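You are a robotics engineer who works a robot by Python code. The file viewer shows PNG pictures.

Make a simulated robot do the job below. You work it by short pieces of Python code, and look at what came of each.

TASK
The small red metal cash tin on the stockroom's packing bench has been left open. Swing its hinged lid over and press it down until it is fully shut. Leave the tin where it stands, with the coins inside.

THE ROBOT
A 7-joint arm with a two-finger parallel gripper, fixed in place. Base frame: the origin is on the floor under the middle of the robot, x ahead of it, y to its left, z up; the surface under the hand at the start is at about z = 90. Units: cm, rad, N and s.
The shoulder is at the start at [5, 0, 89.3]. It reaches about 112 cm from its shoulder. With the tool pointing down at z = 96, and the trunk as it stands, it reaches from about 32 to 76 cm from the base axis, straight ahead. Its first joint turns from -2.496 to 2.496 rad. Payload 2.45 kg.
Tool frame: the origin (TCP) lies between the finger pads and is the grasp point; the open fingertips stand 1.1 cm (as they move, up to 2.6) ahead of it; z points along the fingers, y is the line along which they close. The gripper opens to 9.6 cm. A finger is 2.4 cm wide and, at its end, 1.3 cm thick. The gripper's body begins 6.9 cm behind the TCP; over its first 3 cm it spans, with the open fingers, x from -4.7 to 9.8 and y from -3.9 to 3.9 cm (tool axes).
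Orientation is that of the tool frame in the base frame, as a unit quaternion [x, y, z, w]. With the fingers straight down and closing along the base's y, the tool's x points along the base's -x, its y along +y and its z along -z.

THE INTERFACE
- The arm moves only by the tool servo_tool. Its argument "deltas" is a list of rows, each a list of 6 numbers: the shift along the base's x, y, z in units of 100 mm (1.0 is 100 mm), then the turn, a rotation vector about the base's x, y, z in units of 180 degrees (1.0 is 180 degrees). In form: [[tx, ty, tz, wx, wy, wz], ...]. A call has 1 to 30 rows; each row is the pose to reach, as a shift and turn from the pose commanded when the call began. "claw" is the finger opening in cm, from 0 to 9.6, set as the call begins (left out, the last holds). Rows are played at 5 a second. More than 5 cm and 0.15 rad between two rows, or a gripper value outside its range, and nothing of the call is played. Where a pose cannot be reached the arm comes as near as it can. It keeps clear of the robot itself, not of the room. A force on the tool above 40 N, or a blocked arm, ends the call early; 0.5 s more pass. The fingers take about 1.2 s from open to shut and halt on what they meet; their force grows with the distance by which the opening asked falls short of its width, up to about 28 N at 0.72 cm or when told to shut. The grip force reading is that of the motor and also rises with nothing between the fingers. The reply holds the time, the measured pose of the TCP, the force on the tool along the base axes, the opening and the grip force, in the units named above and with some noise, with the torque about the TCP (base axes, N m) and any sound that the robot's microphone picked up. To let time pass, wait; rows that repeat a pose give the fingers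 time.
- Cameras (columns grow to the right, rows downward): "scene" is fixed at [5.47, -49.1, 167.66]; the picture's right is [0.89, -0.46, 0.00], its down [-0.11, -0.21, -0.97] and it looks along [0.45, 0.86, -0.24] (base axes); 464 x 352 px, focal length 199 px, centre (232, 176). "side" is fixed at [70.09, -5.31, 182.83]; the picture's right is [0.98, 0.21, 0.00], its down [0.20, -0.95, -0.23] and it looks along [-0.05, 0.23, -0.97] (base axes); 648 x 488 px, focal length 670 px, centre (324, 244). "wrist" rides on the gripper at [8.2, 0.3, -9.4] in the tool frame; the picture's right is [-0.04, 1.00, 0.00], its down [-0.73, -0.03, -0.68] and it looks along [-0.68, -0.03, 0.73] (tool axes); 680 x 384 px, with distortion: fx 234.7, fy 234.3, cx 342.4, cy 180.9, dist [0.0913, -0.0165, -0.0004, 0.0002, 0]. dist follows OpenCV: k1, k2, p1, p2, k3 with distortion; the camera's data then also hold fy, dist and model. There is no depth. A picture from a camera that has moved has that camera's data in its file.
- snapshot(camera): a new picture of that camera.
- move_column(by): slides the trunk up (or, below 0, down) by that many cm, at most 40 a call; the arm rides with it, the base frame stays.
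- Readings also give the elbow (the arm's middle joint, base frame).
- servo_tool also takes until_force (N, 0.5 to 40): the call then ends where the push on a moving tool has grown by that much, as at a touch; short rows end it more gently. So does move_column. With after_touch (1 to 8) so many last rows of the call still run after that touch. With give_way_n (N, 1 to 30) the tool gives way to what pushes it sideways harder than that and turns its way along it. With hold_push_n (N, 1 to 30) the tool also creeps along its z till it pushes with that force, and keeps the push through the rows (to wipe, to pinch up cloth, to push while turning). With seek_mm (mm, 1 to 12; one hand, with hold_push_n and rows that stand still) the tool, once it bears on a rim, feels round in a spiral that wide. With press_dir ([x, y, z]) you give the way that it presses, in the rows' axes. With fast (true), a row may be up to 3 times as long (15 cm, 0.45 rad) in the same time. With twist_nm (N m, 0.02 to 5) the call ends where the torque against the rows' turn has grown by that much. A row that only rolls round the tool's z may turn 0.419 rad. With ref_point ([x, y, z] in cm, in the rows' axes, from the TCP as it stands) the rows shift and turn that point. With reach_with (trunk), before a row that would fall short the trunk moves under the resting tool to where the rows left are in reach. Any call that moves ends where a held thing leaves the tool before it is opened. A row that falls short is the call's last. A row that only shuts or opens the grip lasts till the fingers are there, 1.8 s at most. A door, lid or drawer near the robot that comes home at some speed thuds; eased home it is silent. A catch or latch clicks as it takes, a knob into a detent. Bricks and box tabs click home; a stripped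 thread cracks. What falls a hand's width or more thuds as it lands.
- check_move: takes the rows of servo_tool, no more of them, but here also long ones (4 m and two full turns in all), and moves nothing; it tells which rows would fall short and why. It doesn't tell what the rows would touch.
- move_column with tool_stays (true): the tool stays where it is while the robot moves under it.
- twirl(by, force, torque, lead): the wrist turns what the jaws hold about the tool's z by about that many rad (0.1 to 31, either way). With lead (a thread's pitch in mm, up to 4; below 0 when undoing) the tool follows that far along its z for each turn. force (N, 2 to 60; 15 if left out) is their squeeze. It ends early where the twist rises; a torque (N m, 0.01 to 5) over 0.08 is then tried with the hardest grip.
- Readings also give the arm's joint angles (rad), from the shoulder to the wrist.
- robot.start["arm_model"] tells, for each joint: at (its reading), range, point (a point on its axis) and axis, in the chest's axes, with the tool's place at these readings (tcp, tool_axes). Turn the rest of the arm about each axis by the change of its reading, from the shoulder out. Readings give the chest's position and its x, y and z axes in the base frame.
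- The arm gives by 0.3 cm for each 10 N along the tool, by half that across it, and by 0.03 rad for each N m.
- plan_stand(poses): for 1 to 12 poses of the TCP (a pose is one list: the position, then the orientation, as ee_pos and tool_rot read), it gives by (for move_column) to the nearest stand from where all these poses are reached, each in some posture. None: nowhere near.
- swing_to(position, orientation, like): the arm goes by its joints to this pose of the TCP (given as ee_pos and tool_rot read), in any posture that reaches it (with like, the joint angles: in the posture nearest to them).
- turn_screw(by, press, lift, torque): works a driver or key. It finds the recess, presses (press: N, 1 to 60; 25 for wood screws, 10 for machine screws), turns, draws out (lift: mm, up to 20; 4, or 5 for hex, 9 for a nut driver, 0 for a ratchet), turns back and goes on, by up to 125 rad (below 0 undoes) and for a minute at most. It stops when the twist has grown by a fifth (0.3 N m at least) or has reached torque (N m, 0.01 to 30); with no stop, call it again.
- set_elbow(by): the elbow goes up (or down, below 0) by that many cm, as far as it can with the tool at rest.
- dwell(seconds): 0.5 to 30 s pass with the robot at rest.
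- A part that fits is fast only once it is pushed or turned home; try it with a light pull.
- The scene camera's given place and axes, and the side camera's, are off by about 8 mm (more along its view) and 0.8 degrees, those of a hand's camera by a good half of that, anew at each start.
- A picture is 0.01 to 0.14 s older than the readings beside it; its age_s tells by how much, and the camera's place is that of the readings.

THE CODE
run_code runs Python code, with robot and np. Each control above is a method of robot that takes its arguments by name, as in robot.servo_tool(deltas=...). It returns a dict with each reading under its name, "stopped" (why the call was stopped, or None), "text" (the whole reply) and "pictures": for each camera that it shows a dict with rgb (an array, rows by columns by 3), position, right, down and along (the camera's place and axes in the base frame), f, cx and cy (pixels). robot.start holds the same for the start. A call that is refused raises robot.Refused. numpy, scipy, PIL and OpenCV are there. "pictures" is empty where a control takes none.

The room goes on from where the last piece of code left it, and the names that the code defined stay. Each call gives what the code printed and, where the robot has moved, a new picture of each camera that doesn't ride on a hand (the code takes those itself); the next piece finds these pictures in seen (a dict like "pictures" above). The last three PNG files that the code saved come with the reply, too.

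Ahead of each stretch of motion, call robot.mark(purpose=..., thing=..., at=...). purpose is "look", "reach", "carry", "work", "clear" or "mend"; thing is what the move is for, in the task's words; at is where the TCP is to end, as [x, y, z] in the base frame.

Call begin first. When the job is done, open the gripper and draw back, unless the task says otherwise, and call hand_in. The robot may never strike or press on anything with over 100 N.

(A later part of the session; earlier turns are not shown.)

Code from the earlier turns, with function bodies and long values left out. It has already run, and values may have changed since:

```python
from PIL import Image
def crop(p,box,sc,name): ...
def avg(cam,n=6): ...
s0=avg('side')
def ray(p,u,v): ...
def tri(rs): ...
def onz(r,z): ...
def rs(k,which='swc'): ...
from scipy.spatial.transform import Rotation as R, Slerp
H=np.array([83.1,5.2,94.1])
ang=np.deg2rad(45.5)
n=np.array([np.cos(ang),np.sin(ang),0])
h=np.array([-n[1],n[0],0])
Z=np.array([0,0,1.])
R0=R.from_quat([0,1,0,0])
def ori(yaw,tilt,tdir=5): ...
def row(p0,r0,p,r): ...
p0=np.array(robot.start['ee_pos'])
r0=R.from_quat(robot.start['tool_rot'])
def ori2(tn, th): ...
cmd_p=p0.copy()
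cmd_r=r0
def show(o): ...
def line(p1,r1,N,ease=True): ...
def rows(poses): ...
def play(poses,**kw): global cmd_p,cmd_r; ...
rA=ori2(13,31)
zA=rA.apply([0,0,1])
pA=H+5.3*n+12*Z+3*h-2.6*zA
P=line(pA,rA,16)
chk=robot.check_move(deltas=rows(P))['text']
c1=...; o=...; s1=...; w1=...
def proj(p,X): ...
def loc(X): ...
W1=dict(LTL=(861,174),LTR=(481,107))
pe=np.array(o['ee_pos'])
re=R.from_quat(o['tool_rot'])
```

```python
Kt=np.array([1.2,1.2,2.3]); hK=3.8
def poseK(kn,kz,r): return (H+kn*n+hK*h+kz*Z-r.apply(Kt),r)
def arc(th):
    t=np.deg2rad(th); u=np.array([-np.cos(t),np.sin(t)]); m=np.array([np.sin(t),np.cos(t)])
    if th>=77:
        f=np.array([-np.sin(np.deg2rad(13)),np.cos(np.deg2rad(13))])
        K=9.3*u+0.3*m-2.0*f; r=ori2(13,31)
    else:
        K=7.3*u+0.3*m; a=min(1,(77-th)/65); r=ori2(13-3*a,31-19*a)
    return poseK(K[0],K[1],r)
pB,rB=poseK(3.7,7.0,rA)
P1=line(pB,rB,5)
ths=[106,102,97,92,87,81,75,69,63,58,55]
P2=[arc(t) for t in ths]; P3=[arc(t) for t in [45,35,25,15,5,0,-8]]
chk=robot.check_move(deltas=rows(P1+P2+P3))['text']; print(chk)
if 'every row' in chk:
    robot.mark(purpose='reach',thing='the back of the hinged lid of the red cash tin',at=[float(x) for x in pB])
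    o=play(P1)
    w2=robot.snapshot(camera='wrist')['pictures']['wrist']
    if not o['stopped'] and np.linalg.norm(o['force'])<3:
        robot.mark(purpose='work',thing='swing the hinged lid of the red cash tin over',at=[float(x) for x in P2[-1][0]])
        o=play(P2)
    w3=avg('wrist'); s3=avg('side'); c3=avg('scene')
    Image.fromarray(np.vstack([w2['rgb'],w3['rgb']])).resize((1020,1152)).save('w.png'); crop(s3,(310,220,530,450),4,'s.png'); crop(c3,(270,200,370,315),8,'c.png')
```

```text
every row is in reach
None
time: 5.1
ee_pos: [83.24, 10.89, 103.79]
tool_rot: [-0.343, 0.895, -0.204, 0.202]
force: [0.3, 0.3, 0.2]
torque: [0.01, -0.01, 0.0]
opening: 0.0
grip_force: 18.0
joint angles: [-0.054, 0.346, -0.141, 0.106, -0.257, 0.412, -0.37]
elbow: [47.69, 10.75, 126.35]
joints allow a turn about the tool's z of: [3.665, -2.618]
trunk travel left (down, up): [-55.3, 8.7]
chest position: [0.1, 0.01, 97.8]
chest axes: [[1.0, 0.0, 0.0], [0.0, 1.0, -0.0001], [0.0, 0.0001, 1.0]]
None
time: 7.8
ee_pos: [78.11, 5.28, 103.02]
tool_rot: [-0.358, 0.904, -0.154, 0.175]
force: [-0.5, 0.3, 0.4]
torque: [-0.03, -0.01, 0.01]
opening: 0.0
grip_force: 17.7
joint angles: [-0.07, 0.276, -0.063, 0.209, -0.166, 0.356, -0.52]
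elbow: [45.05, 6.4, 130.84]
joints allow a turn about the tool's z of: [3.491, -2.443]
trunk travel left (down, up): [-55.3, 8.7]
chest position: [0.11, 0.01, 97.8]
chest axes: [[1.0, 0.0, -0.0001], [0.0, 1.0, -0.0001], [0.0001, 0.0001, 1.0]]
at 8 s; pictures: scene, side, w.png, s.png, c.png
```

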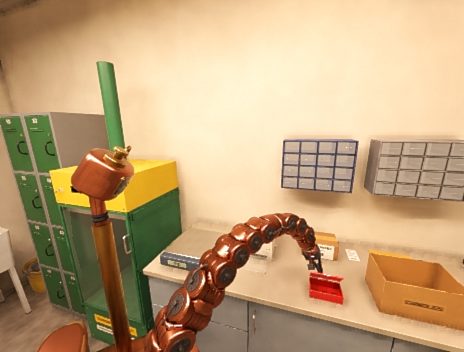

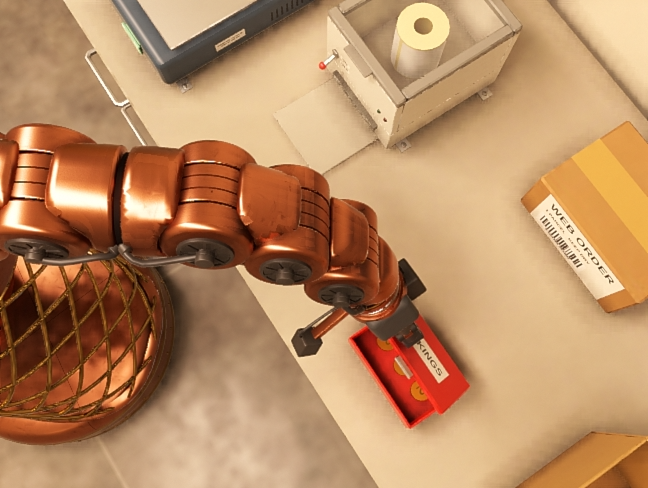

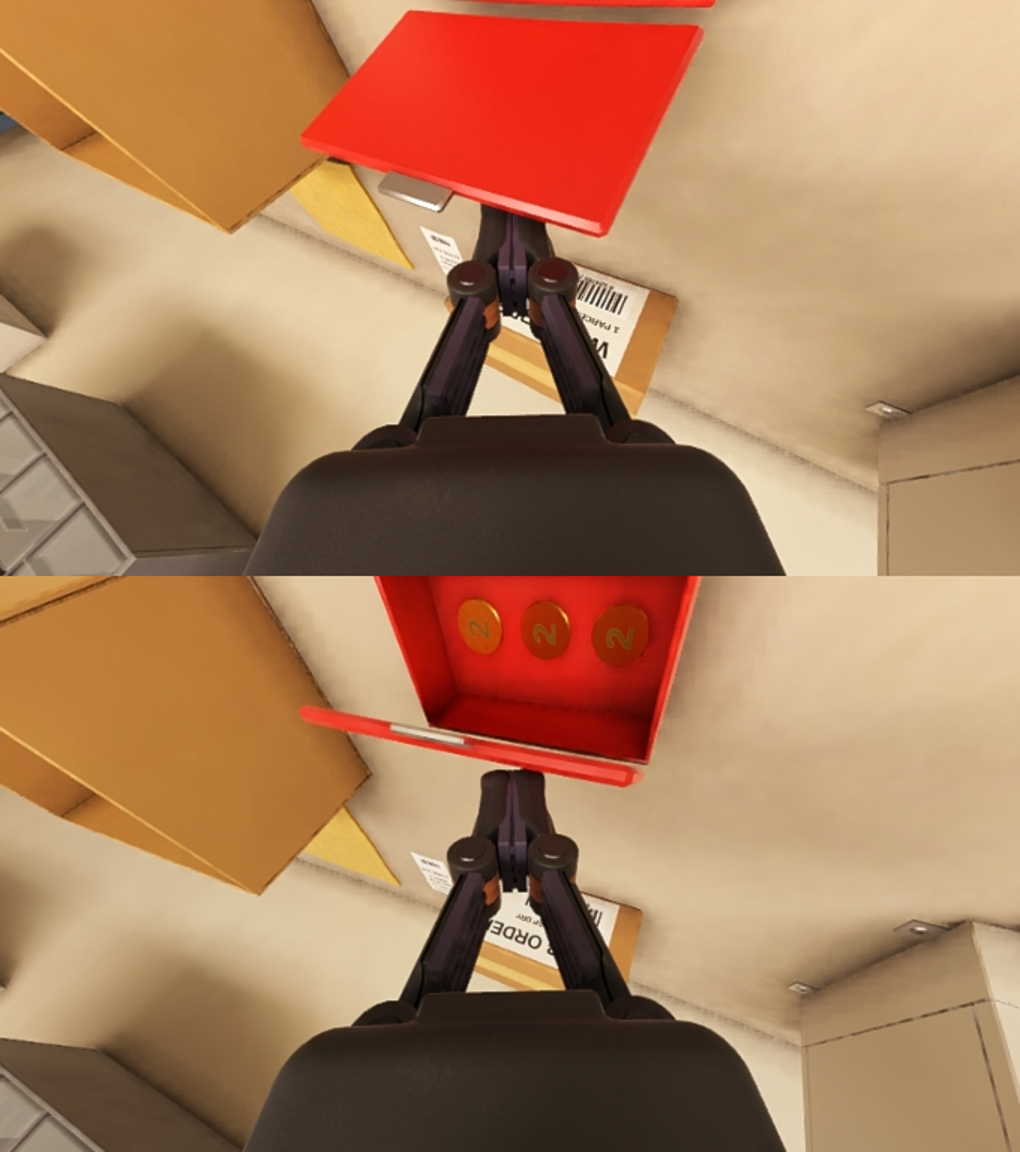

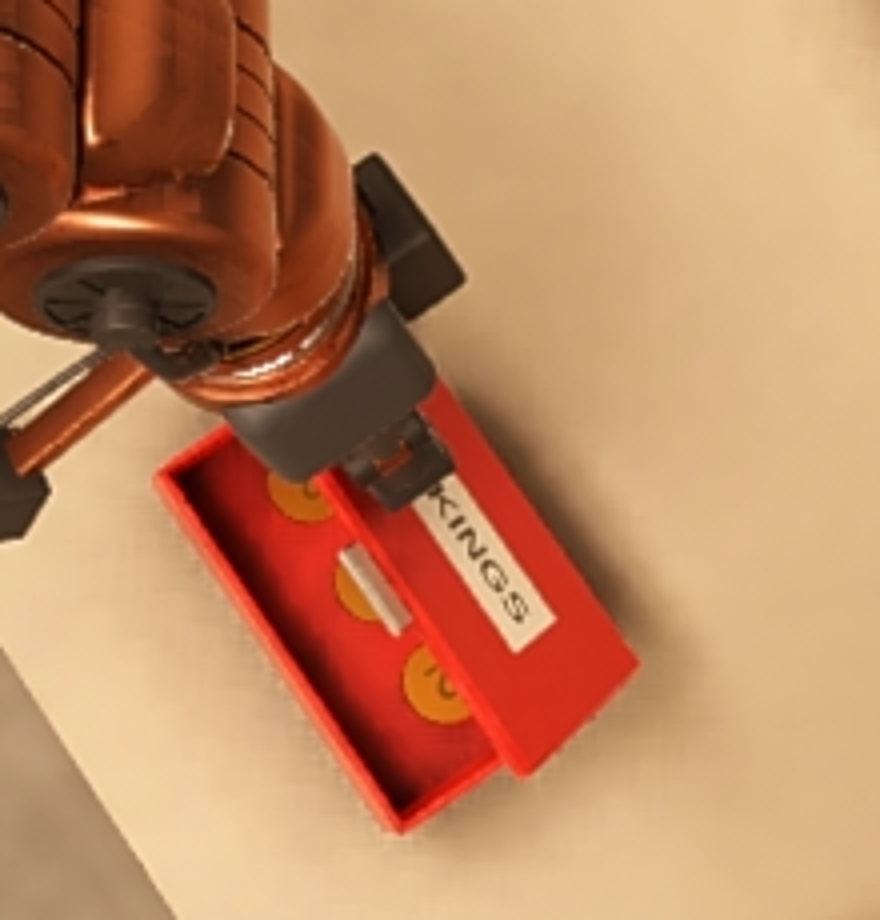

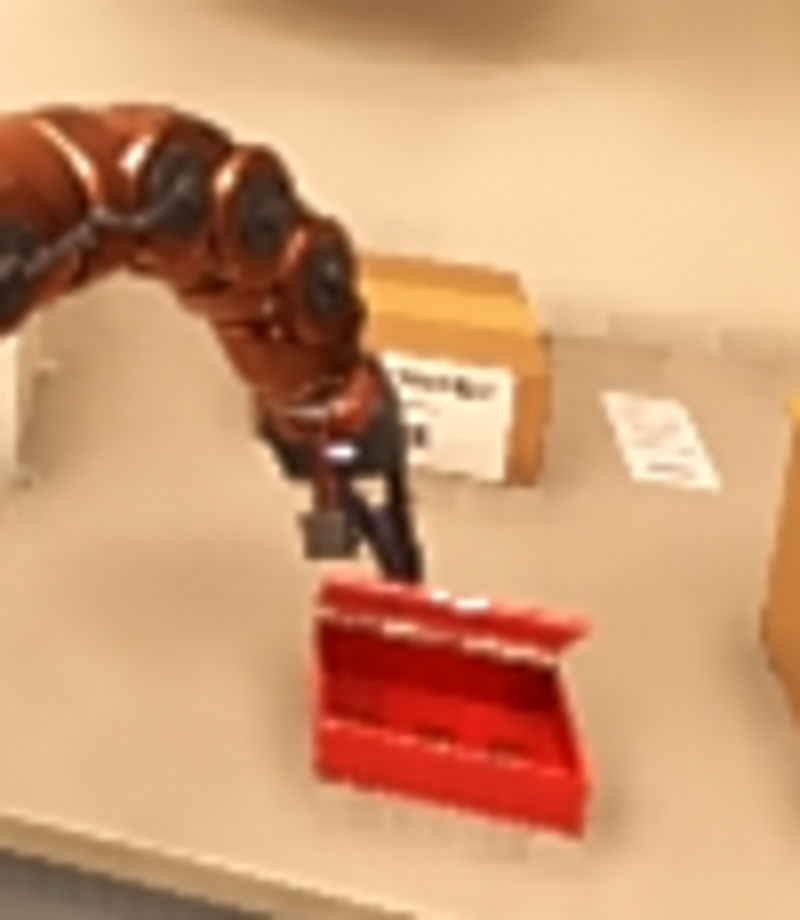

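```python
rE=ori2(10,12)
P3=[arc(t) for t in np.linspace(51.5,6,14)]+[poseK(-7.25,z,rE) for z in np.arange(0.85,-0.95,-0.15)]
print(len(P3))
robot.mark(purpose='work',thing='press the lid of the red cash tin down until it is shut',at=[float(x) for x in poseK(-7.25,0.3,rE)[0]])
o=play(P3,until_force=12)
print('K',loc(np.array(o['ee_pos'])+R.from_quat(o['tool_rot']).apply(Kt)))
w4=avg('wrist'); s4=avg('side'); c4=avg('scene')
crop(w4,(180,0,500,260),4,'w.png'); crop(s4,(310,220,530,450),4,'s.png'); crop(c4,(290,245,370,315),12,'c.png')
```

```text
26
stopped in row 20: the force on the tool changed by as much as was asked; the commanded pose now lies on the row's line, as far along as the tool got
time: 12.3
ee_pos: [76.29, 2.63, 97.82]
tool_rot: [-0.373, 0.918, -0.065, 0.12]
force: [0.6, -0.4, 2.9]
torque: [-0.03, 0.01, -0.01]
opening: 0.0
grip_force: 18.1
joint angles: [-0.093, 0.3, 0.026, 0.199, -0.08, 0.391, -0.705]
elbow: [47.46, 2.11, 128.59]
joints allow a turn about the tool's z of: [3.665, -2.269]
trunk travel left (down, up): [-55.3, 8.7]
chest position: [0.1, 0.01, 97.79]
chest axes: [[1.0, 0.0, 0.0001], [0.0, 1.0, -0.0001], [-0.0001, 0.0001, 1.0]]
heard: click
stopped in row 20: the force on the tool changed by as much as was asked; the commanded pose now lies on the row's line, as far along as the tool got
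K [-7.36  3.74  1.05]
at 12 s; pictures: scene, side, w.png, s.png, c.png
```

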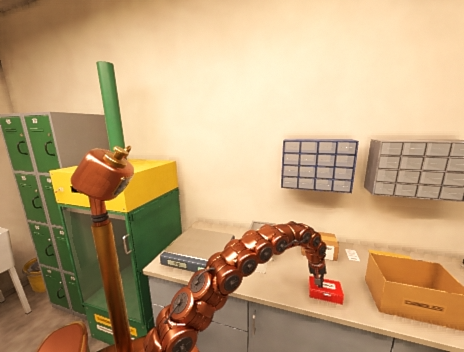

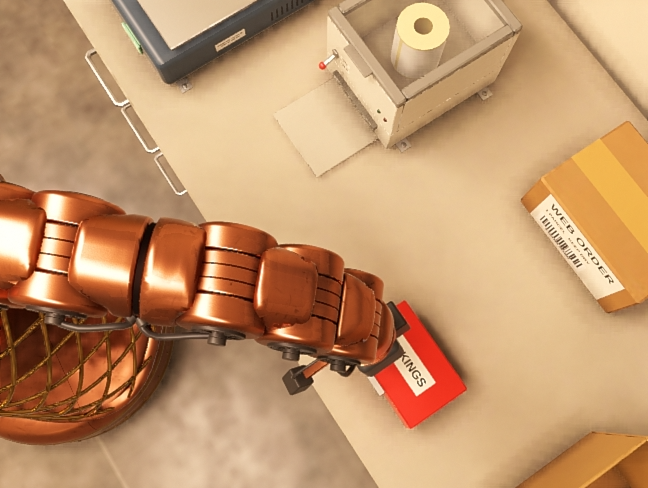

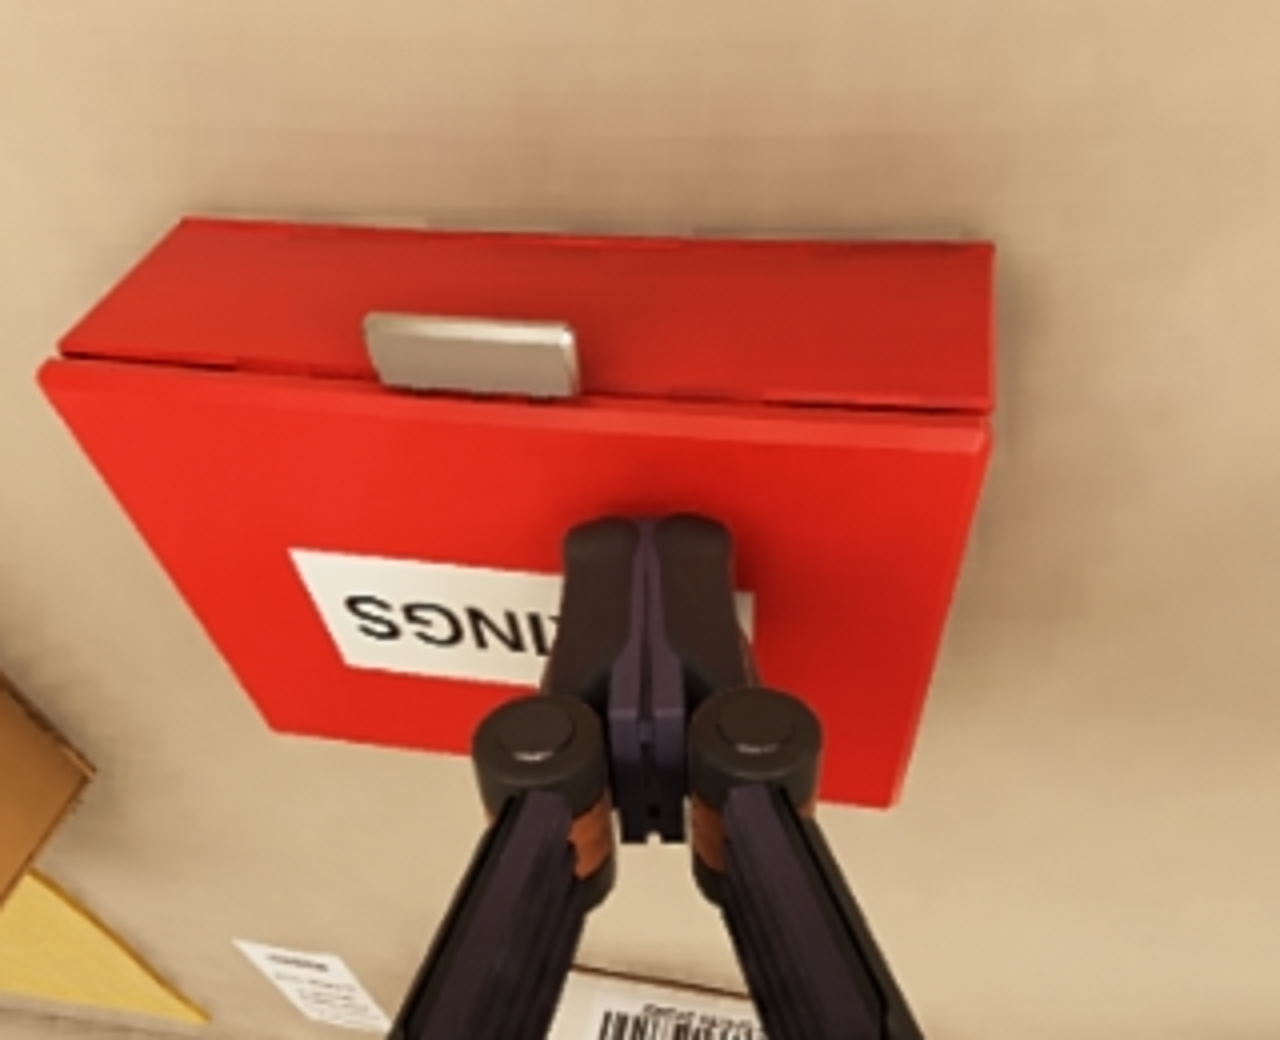

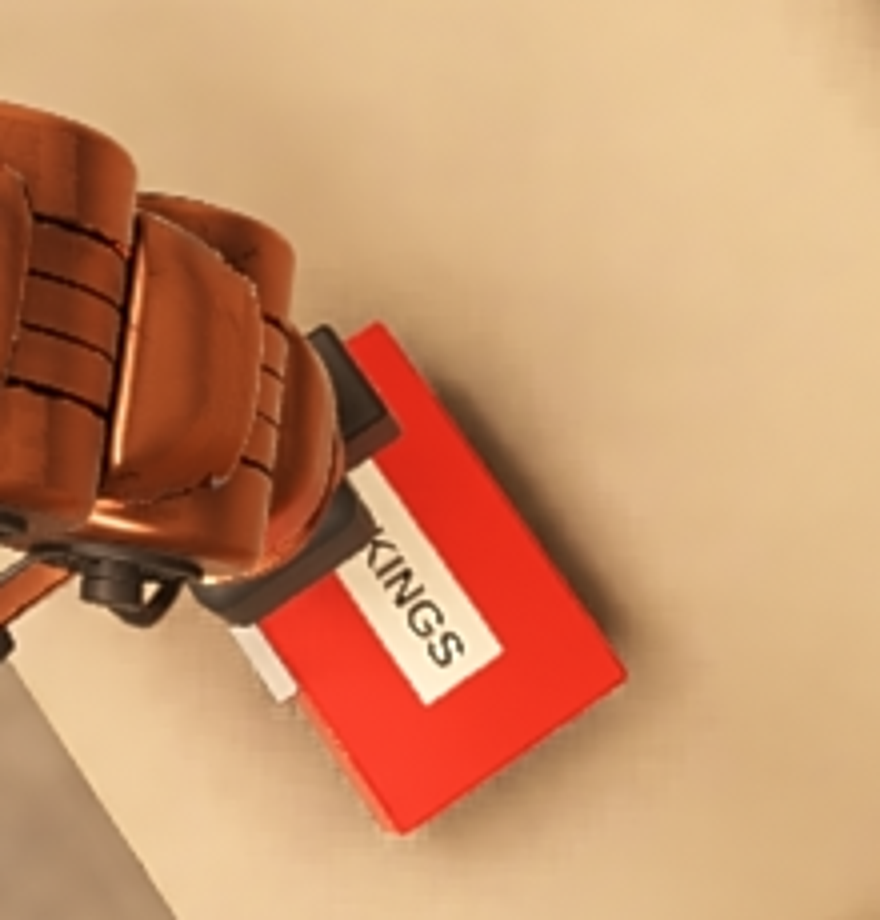

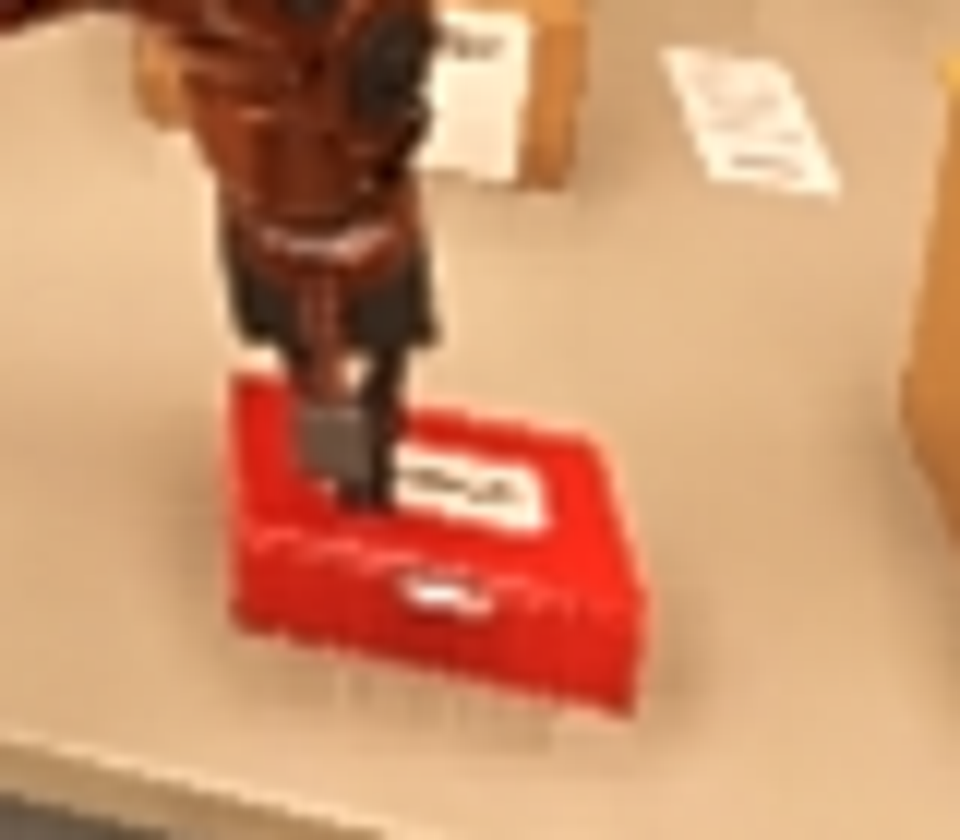

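```python
from scipy.optimize import least_squares
w4=avg('wrist',10)
def cr(p,box,sc):
    im=Image.fromarray(p['rgb']).crop(box); return np.array(im.resize((im.width*sc,im.height*sc),Image.BICUBIC))
Image.fromarray(np.vstack([np.hstack([cr(w4,(180,75,220,110),14),cr(w4,(400,88,440,123),14)]),np.hstack([cr(w4,(230,165,270,200),14),cr(w4,(385,180,425,215),14)])])).save('w.png')
def px(a): return np.array([180+a[0]/4,a[1]/4])
obs={'tFL':(985,450),'tFR':(40,380),'tBR':(272,730),'tBL':(893,808),'rFL':(993,411),'rFR':(58,350),'bFL':(995,242),'bFR':(183,216)}
def model(q):
    x,y,a,Wd,D,hb,t,th,z0=q
    nn=np.array([np.cos(a),np.sin(a),0]);hh=np.array([-nn[1],nn[0],0]);B=np.array([x,y,z0])
    u=-nn*np.cos(th)+Z*np.sin(th); M={}
    for s_,sg in (('L',1),('R',-1)):
        b=B+sg*Wd/2*hh
        M['bF'+s_]=b-D*nn;M['rF'+s_]=b-D*nn+hb*Z;M['tB'+s_]=b+(hb+t)*Z;M['tF'+s_]=b+(hb+t)*Z+D*u
    return M
def res(q):
    M=model(q); return np.concatenate([proj(w4,M[k])-px(v) for k,v in obs.items()]+[[10*(q[8]-90)]])
f=least_squares(res,[83.1,5.2,ang,14,9,4,.7,0,90]); print(f.x,np.rad2deg(f.x[7]),f.fun)
```

```text
[82.85  5.23  0.79 13.45  8.57  4.11  0.61  0.01 90.  ] 0.5810322880703862 [ 1.25 -1.09 -2.   -0.58  0.13 -0.32  0.23  0.29 -0.71  0.09  0.32  0.2
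 -0.84  1.04  1.95  0.62  0.  ]
at 12 s; pictures: w.png
```

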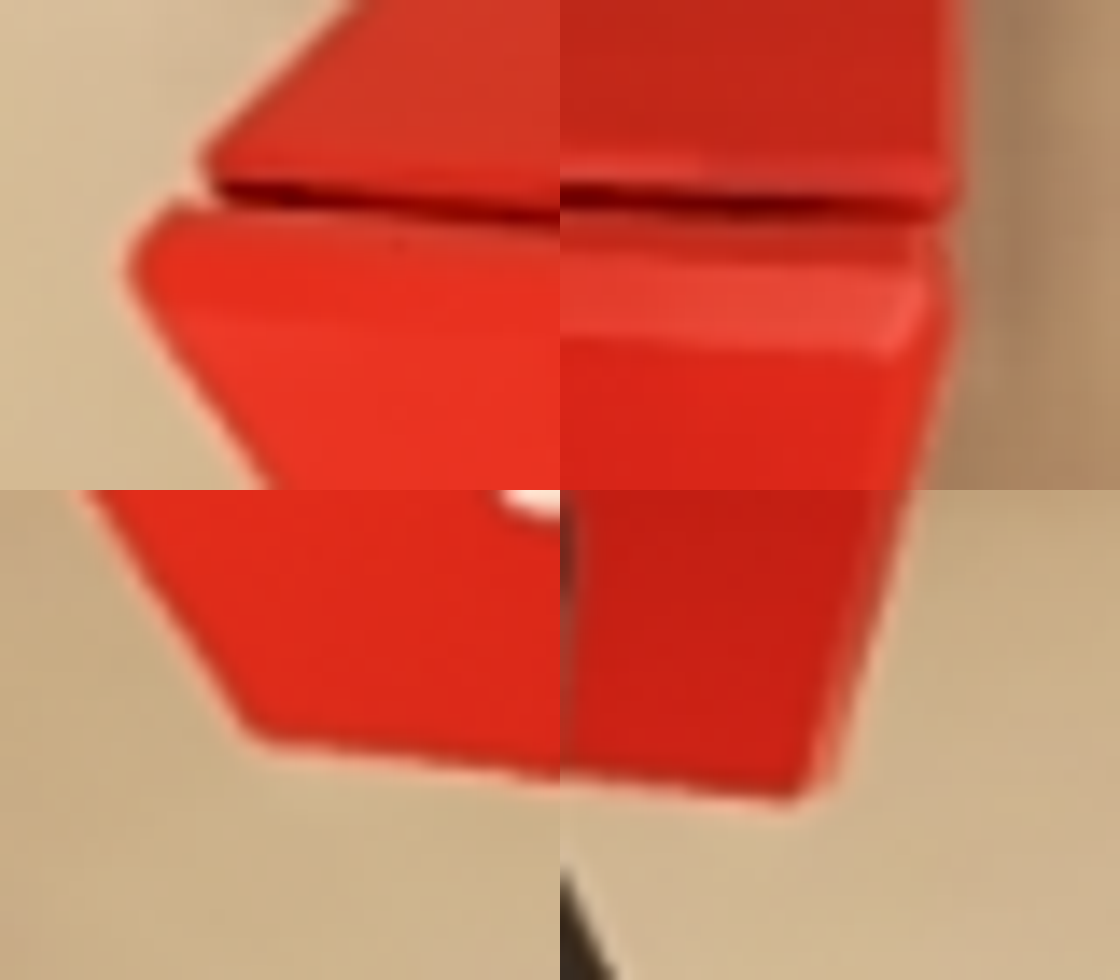

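```python
N=9; P4=[]
for i in range(1,N+1):
    t=i/N; e=0.5-0.5*np.cos(np.pi*t); e2=np.sin(np.pi*t/2)
    P4.append((cmd_p+Z*14*(0.75*e+0.25*e2)+np.array([-12,-1,0])*e**2,cmd_r))
chk=robot.check_move(deltas=rows(P4))['text']; print(chk)
if 'every row' in chk:
    robot.mark(purpose='clear',thing='the shut red cash tin',at=[float(x) for x in P4[-1][0]])
    o=play(P4,claw=9.6)
    w5=avg('wrist'); s5=avg('side'); c5=avg('scene')
    crop(w5,(220,20,480,220),5,'w.png'); crop(s5,(330,260,520,450),5,'s.png'); crop(c5,(290,245,370,315),12,'c.png')
```

```text
every row is in reach
None
time: 14.6
ee_pos: [64.42, 1.82, 111.5]
tool_rot: [-0.374, 0.918, -0.065, 0.12]
force: [0.3, -0.6, 0.1]
torque: [0.0, 0.02, 0.01]
opening: 9.58
grip_force: 0.1
joint angles: [-0.08, 0.152, 0.021, 0.284, -0.086, 0.426, -0.703]
elbow: [34.53, 1.19, 140.65]
joints allow a turn about the tool's z of: [3.84, -2.443]
trunk travel left (down, up): [-55.3, 8.7]
chest position: [0.12, 0.01, 97.8]
chest axes: [[1.0, 0.0, -0.0002], [0.0, 1.0, -0.0001], [0.0002, 0.0001, 1.0]]
at 15 s; pictures: scene, side, w.png, s.png, c.png
```

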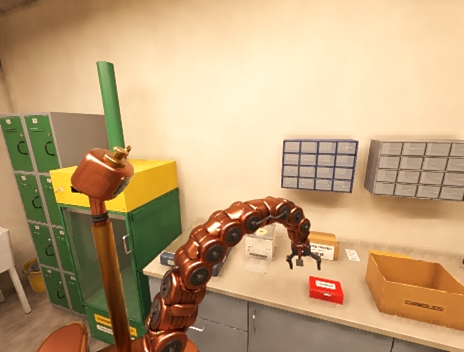

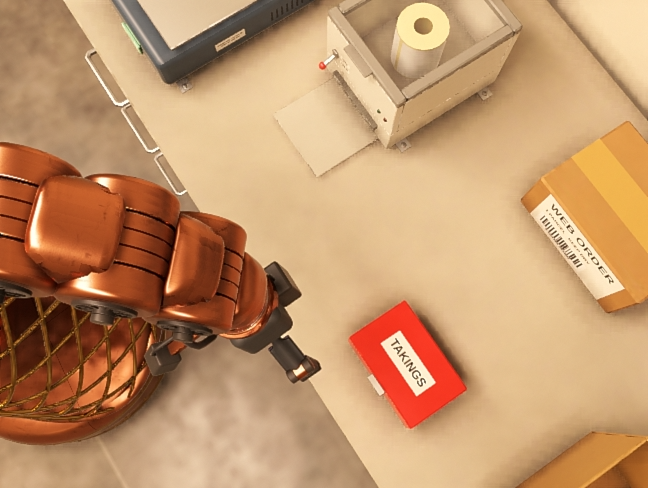

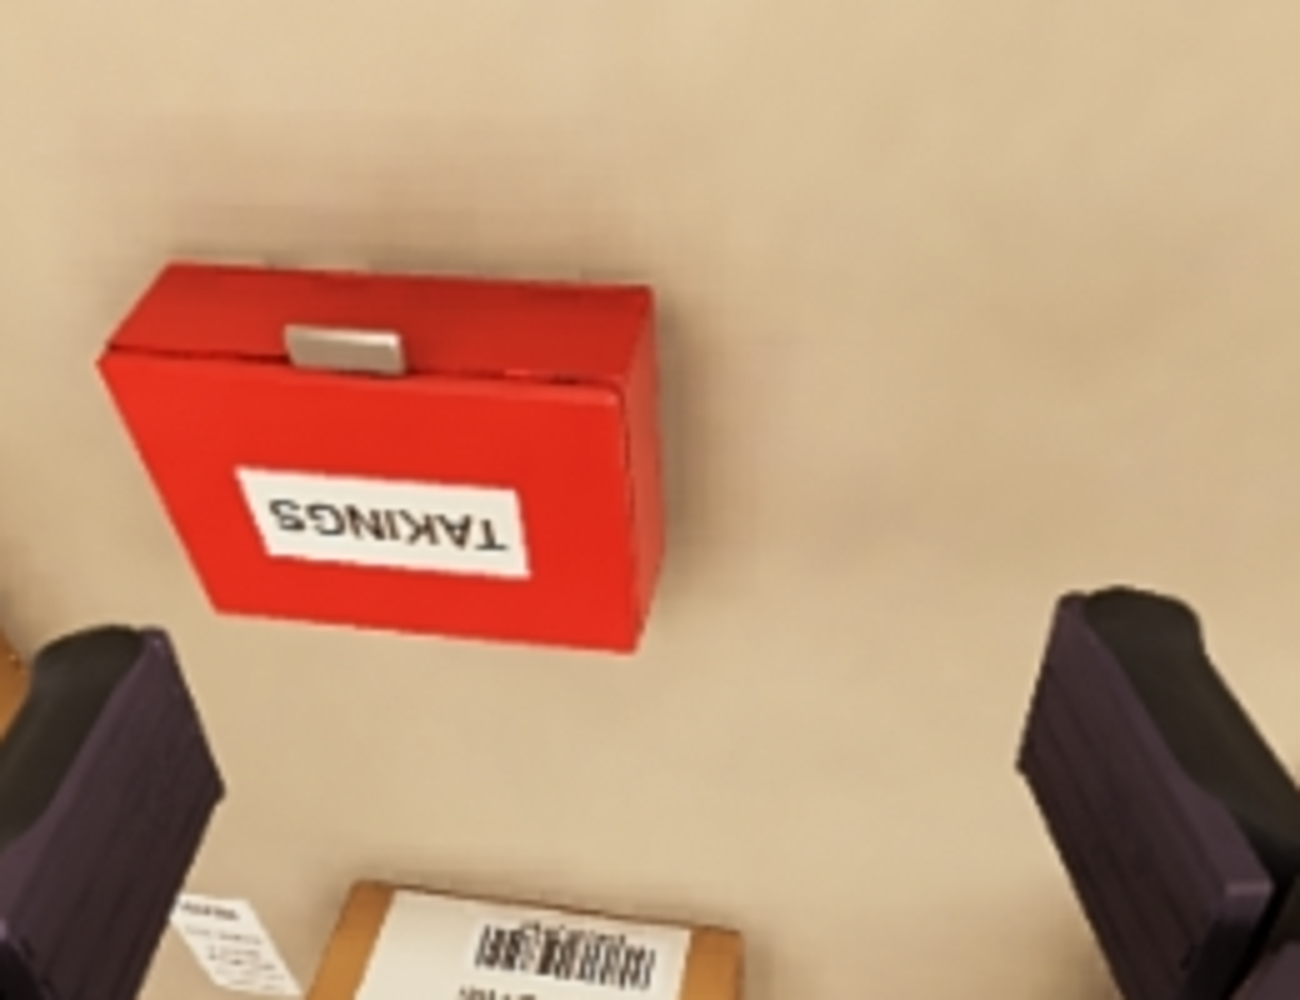

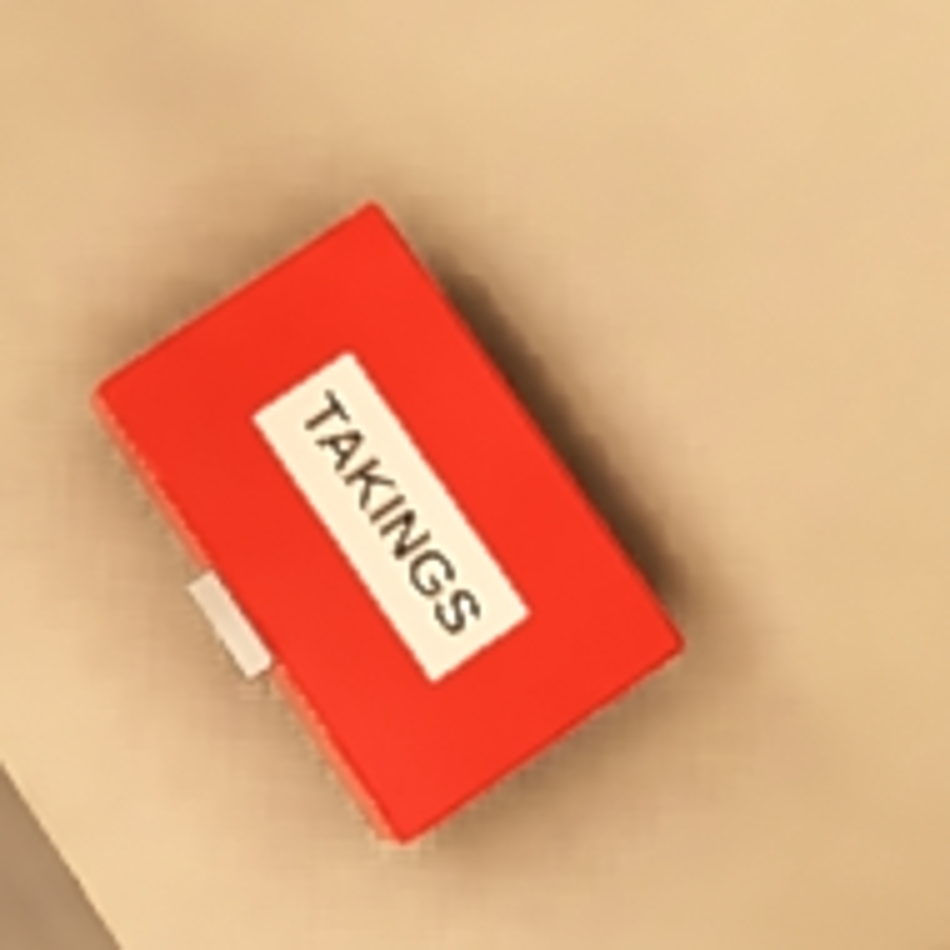

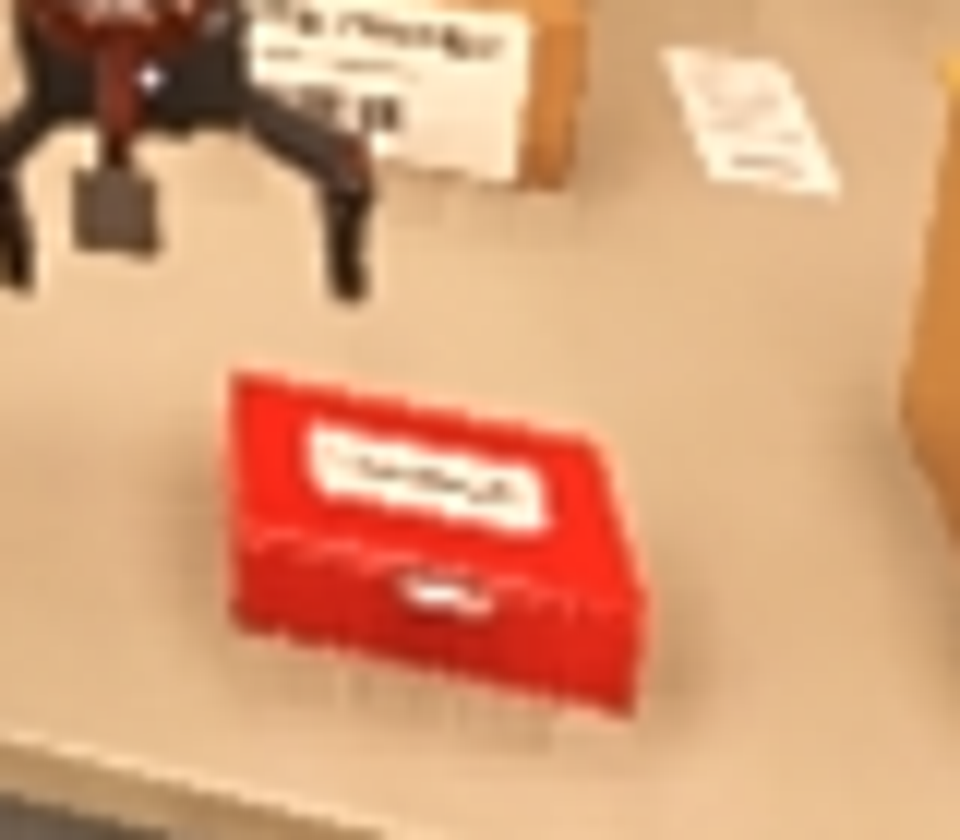

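Request:
hand_in()

```text
Handed in.
```

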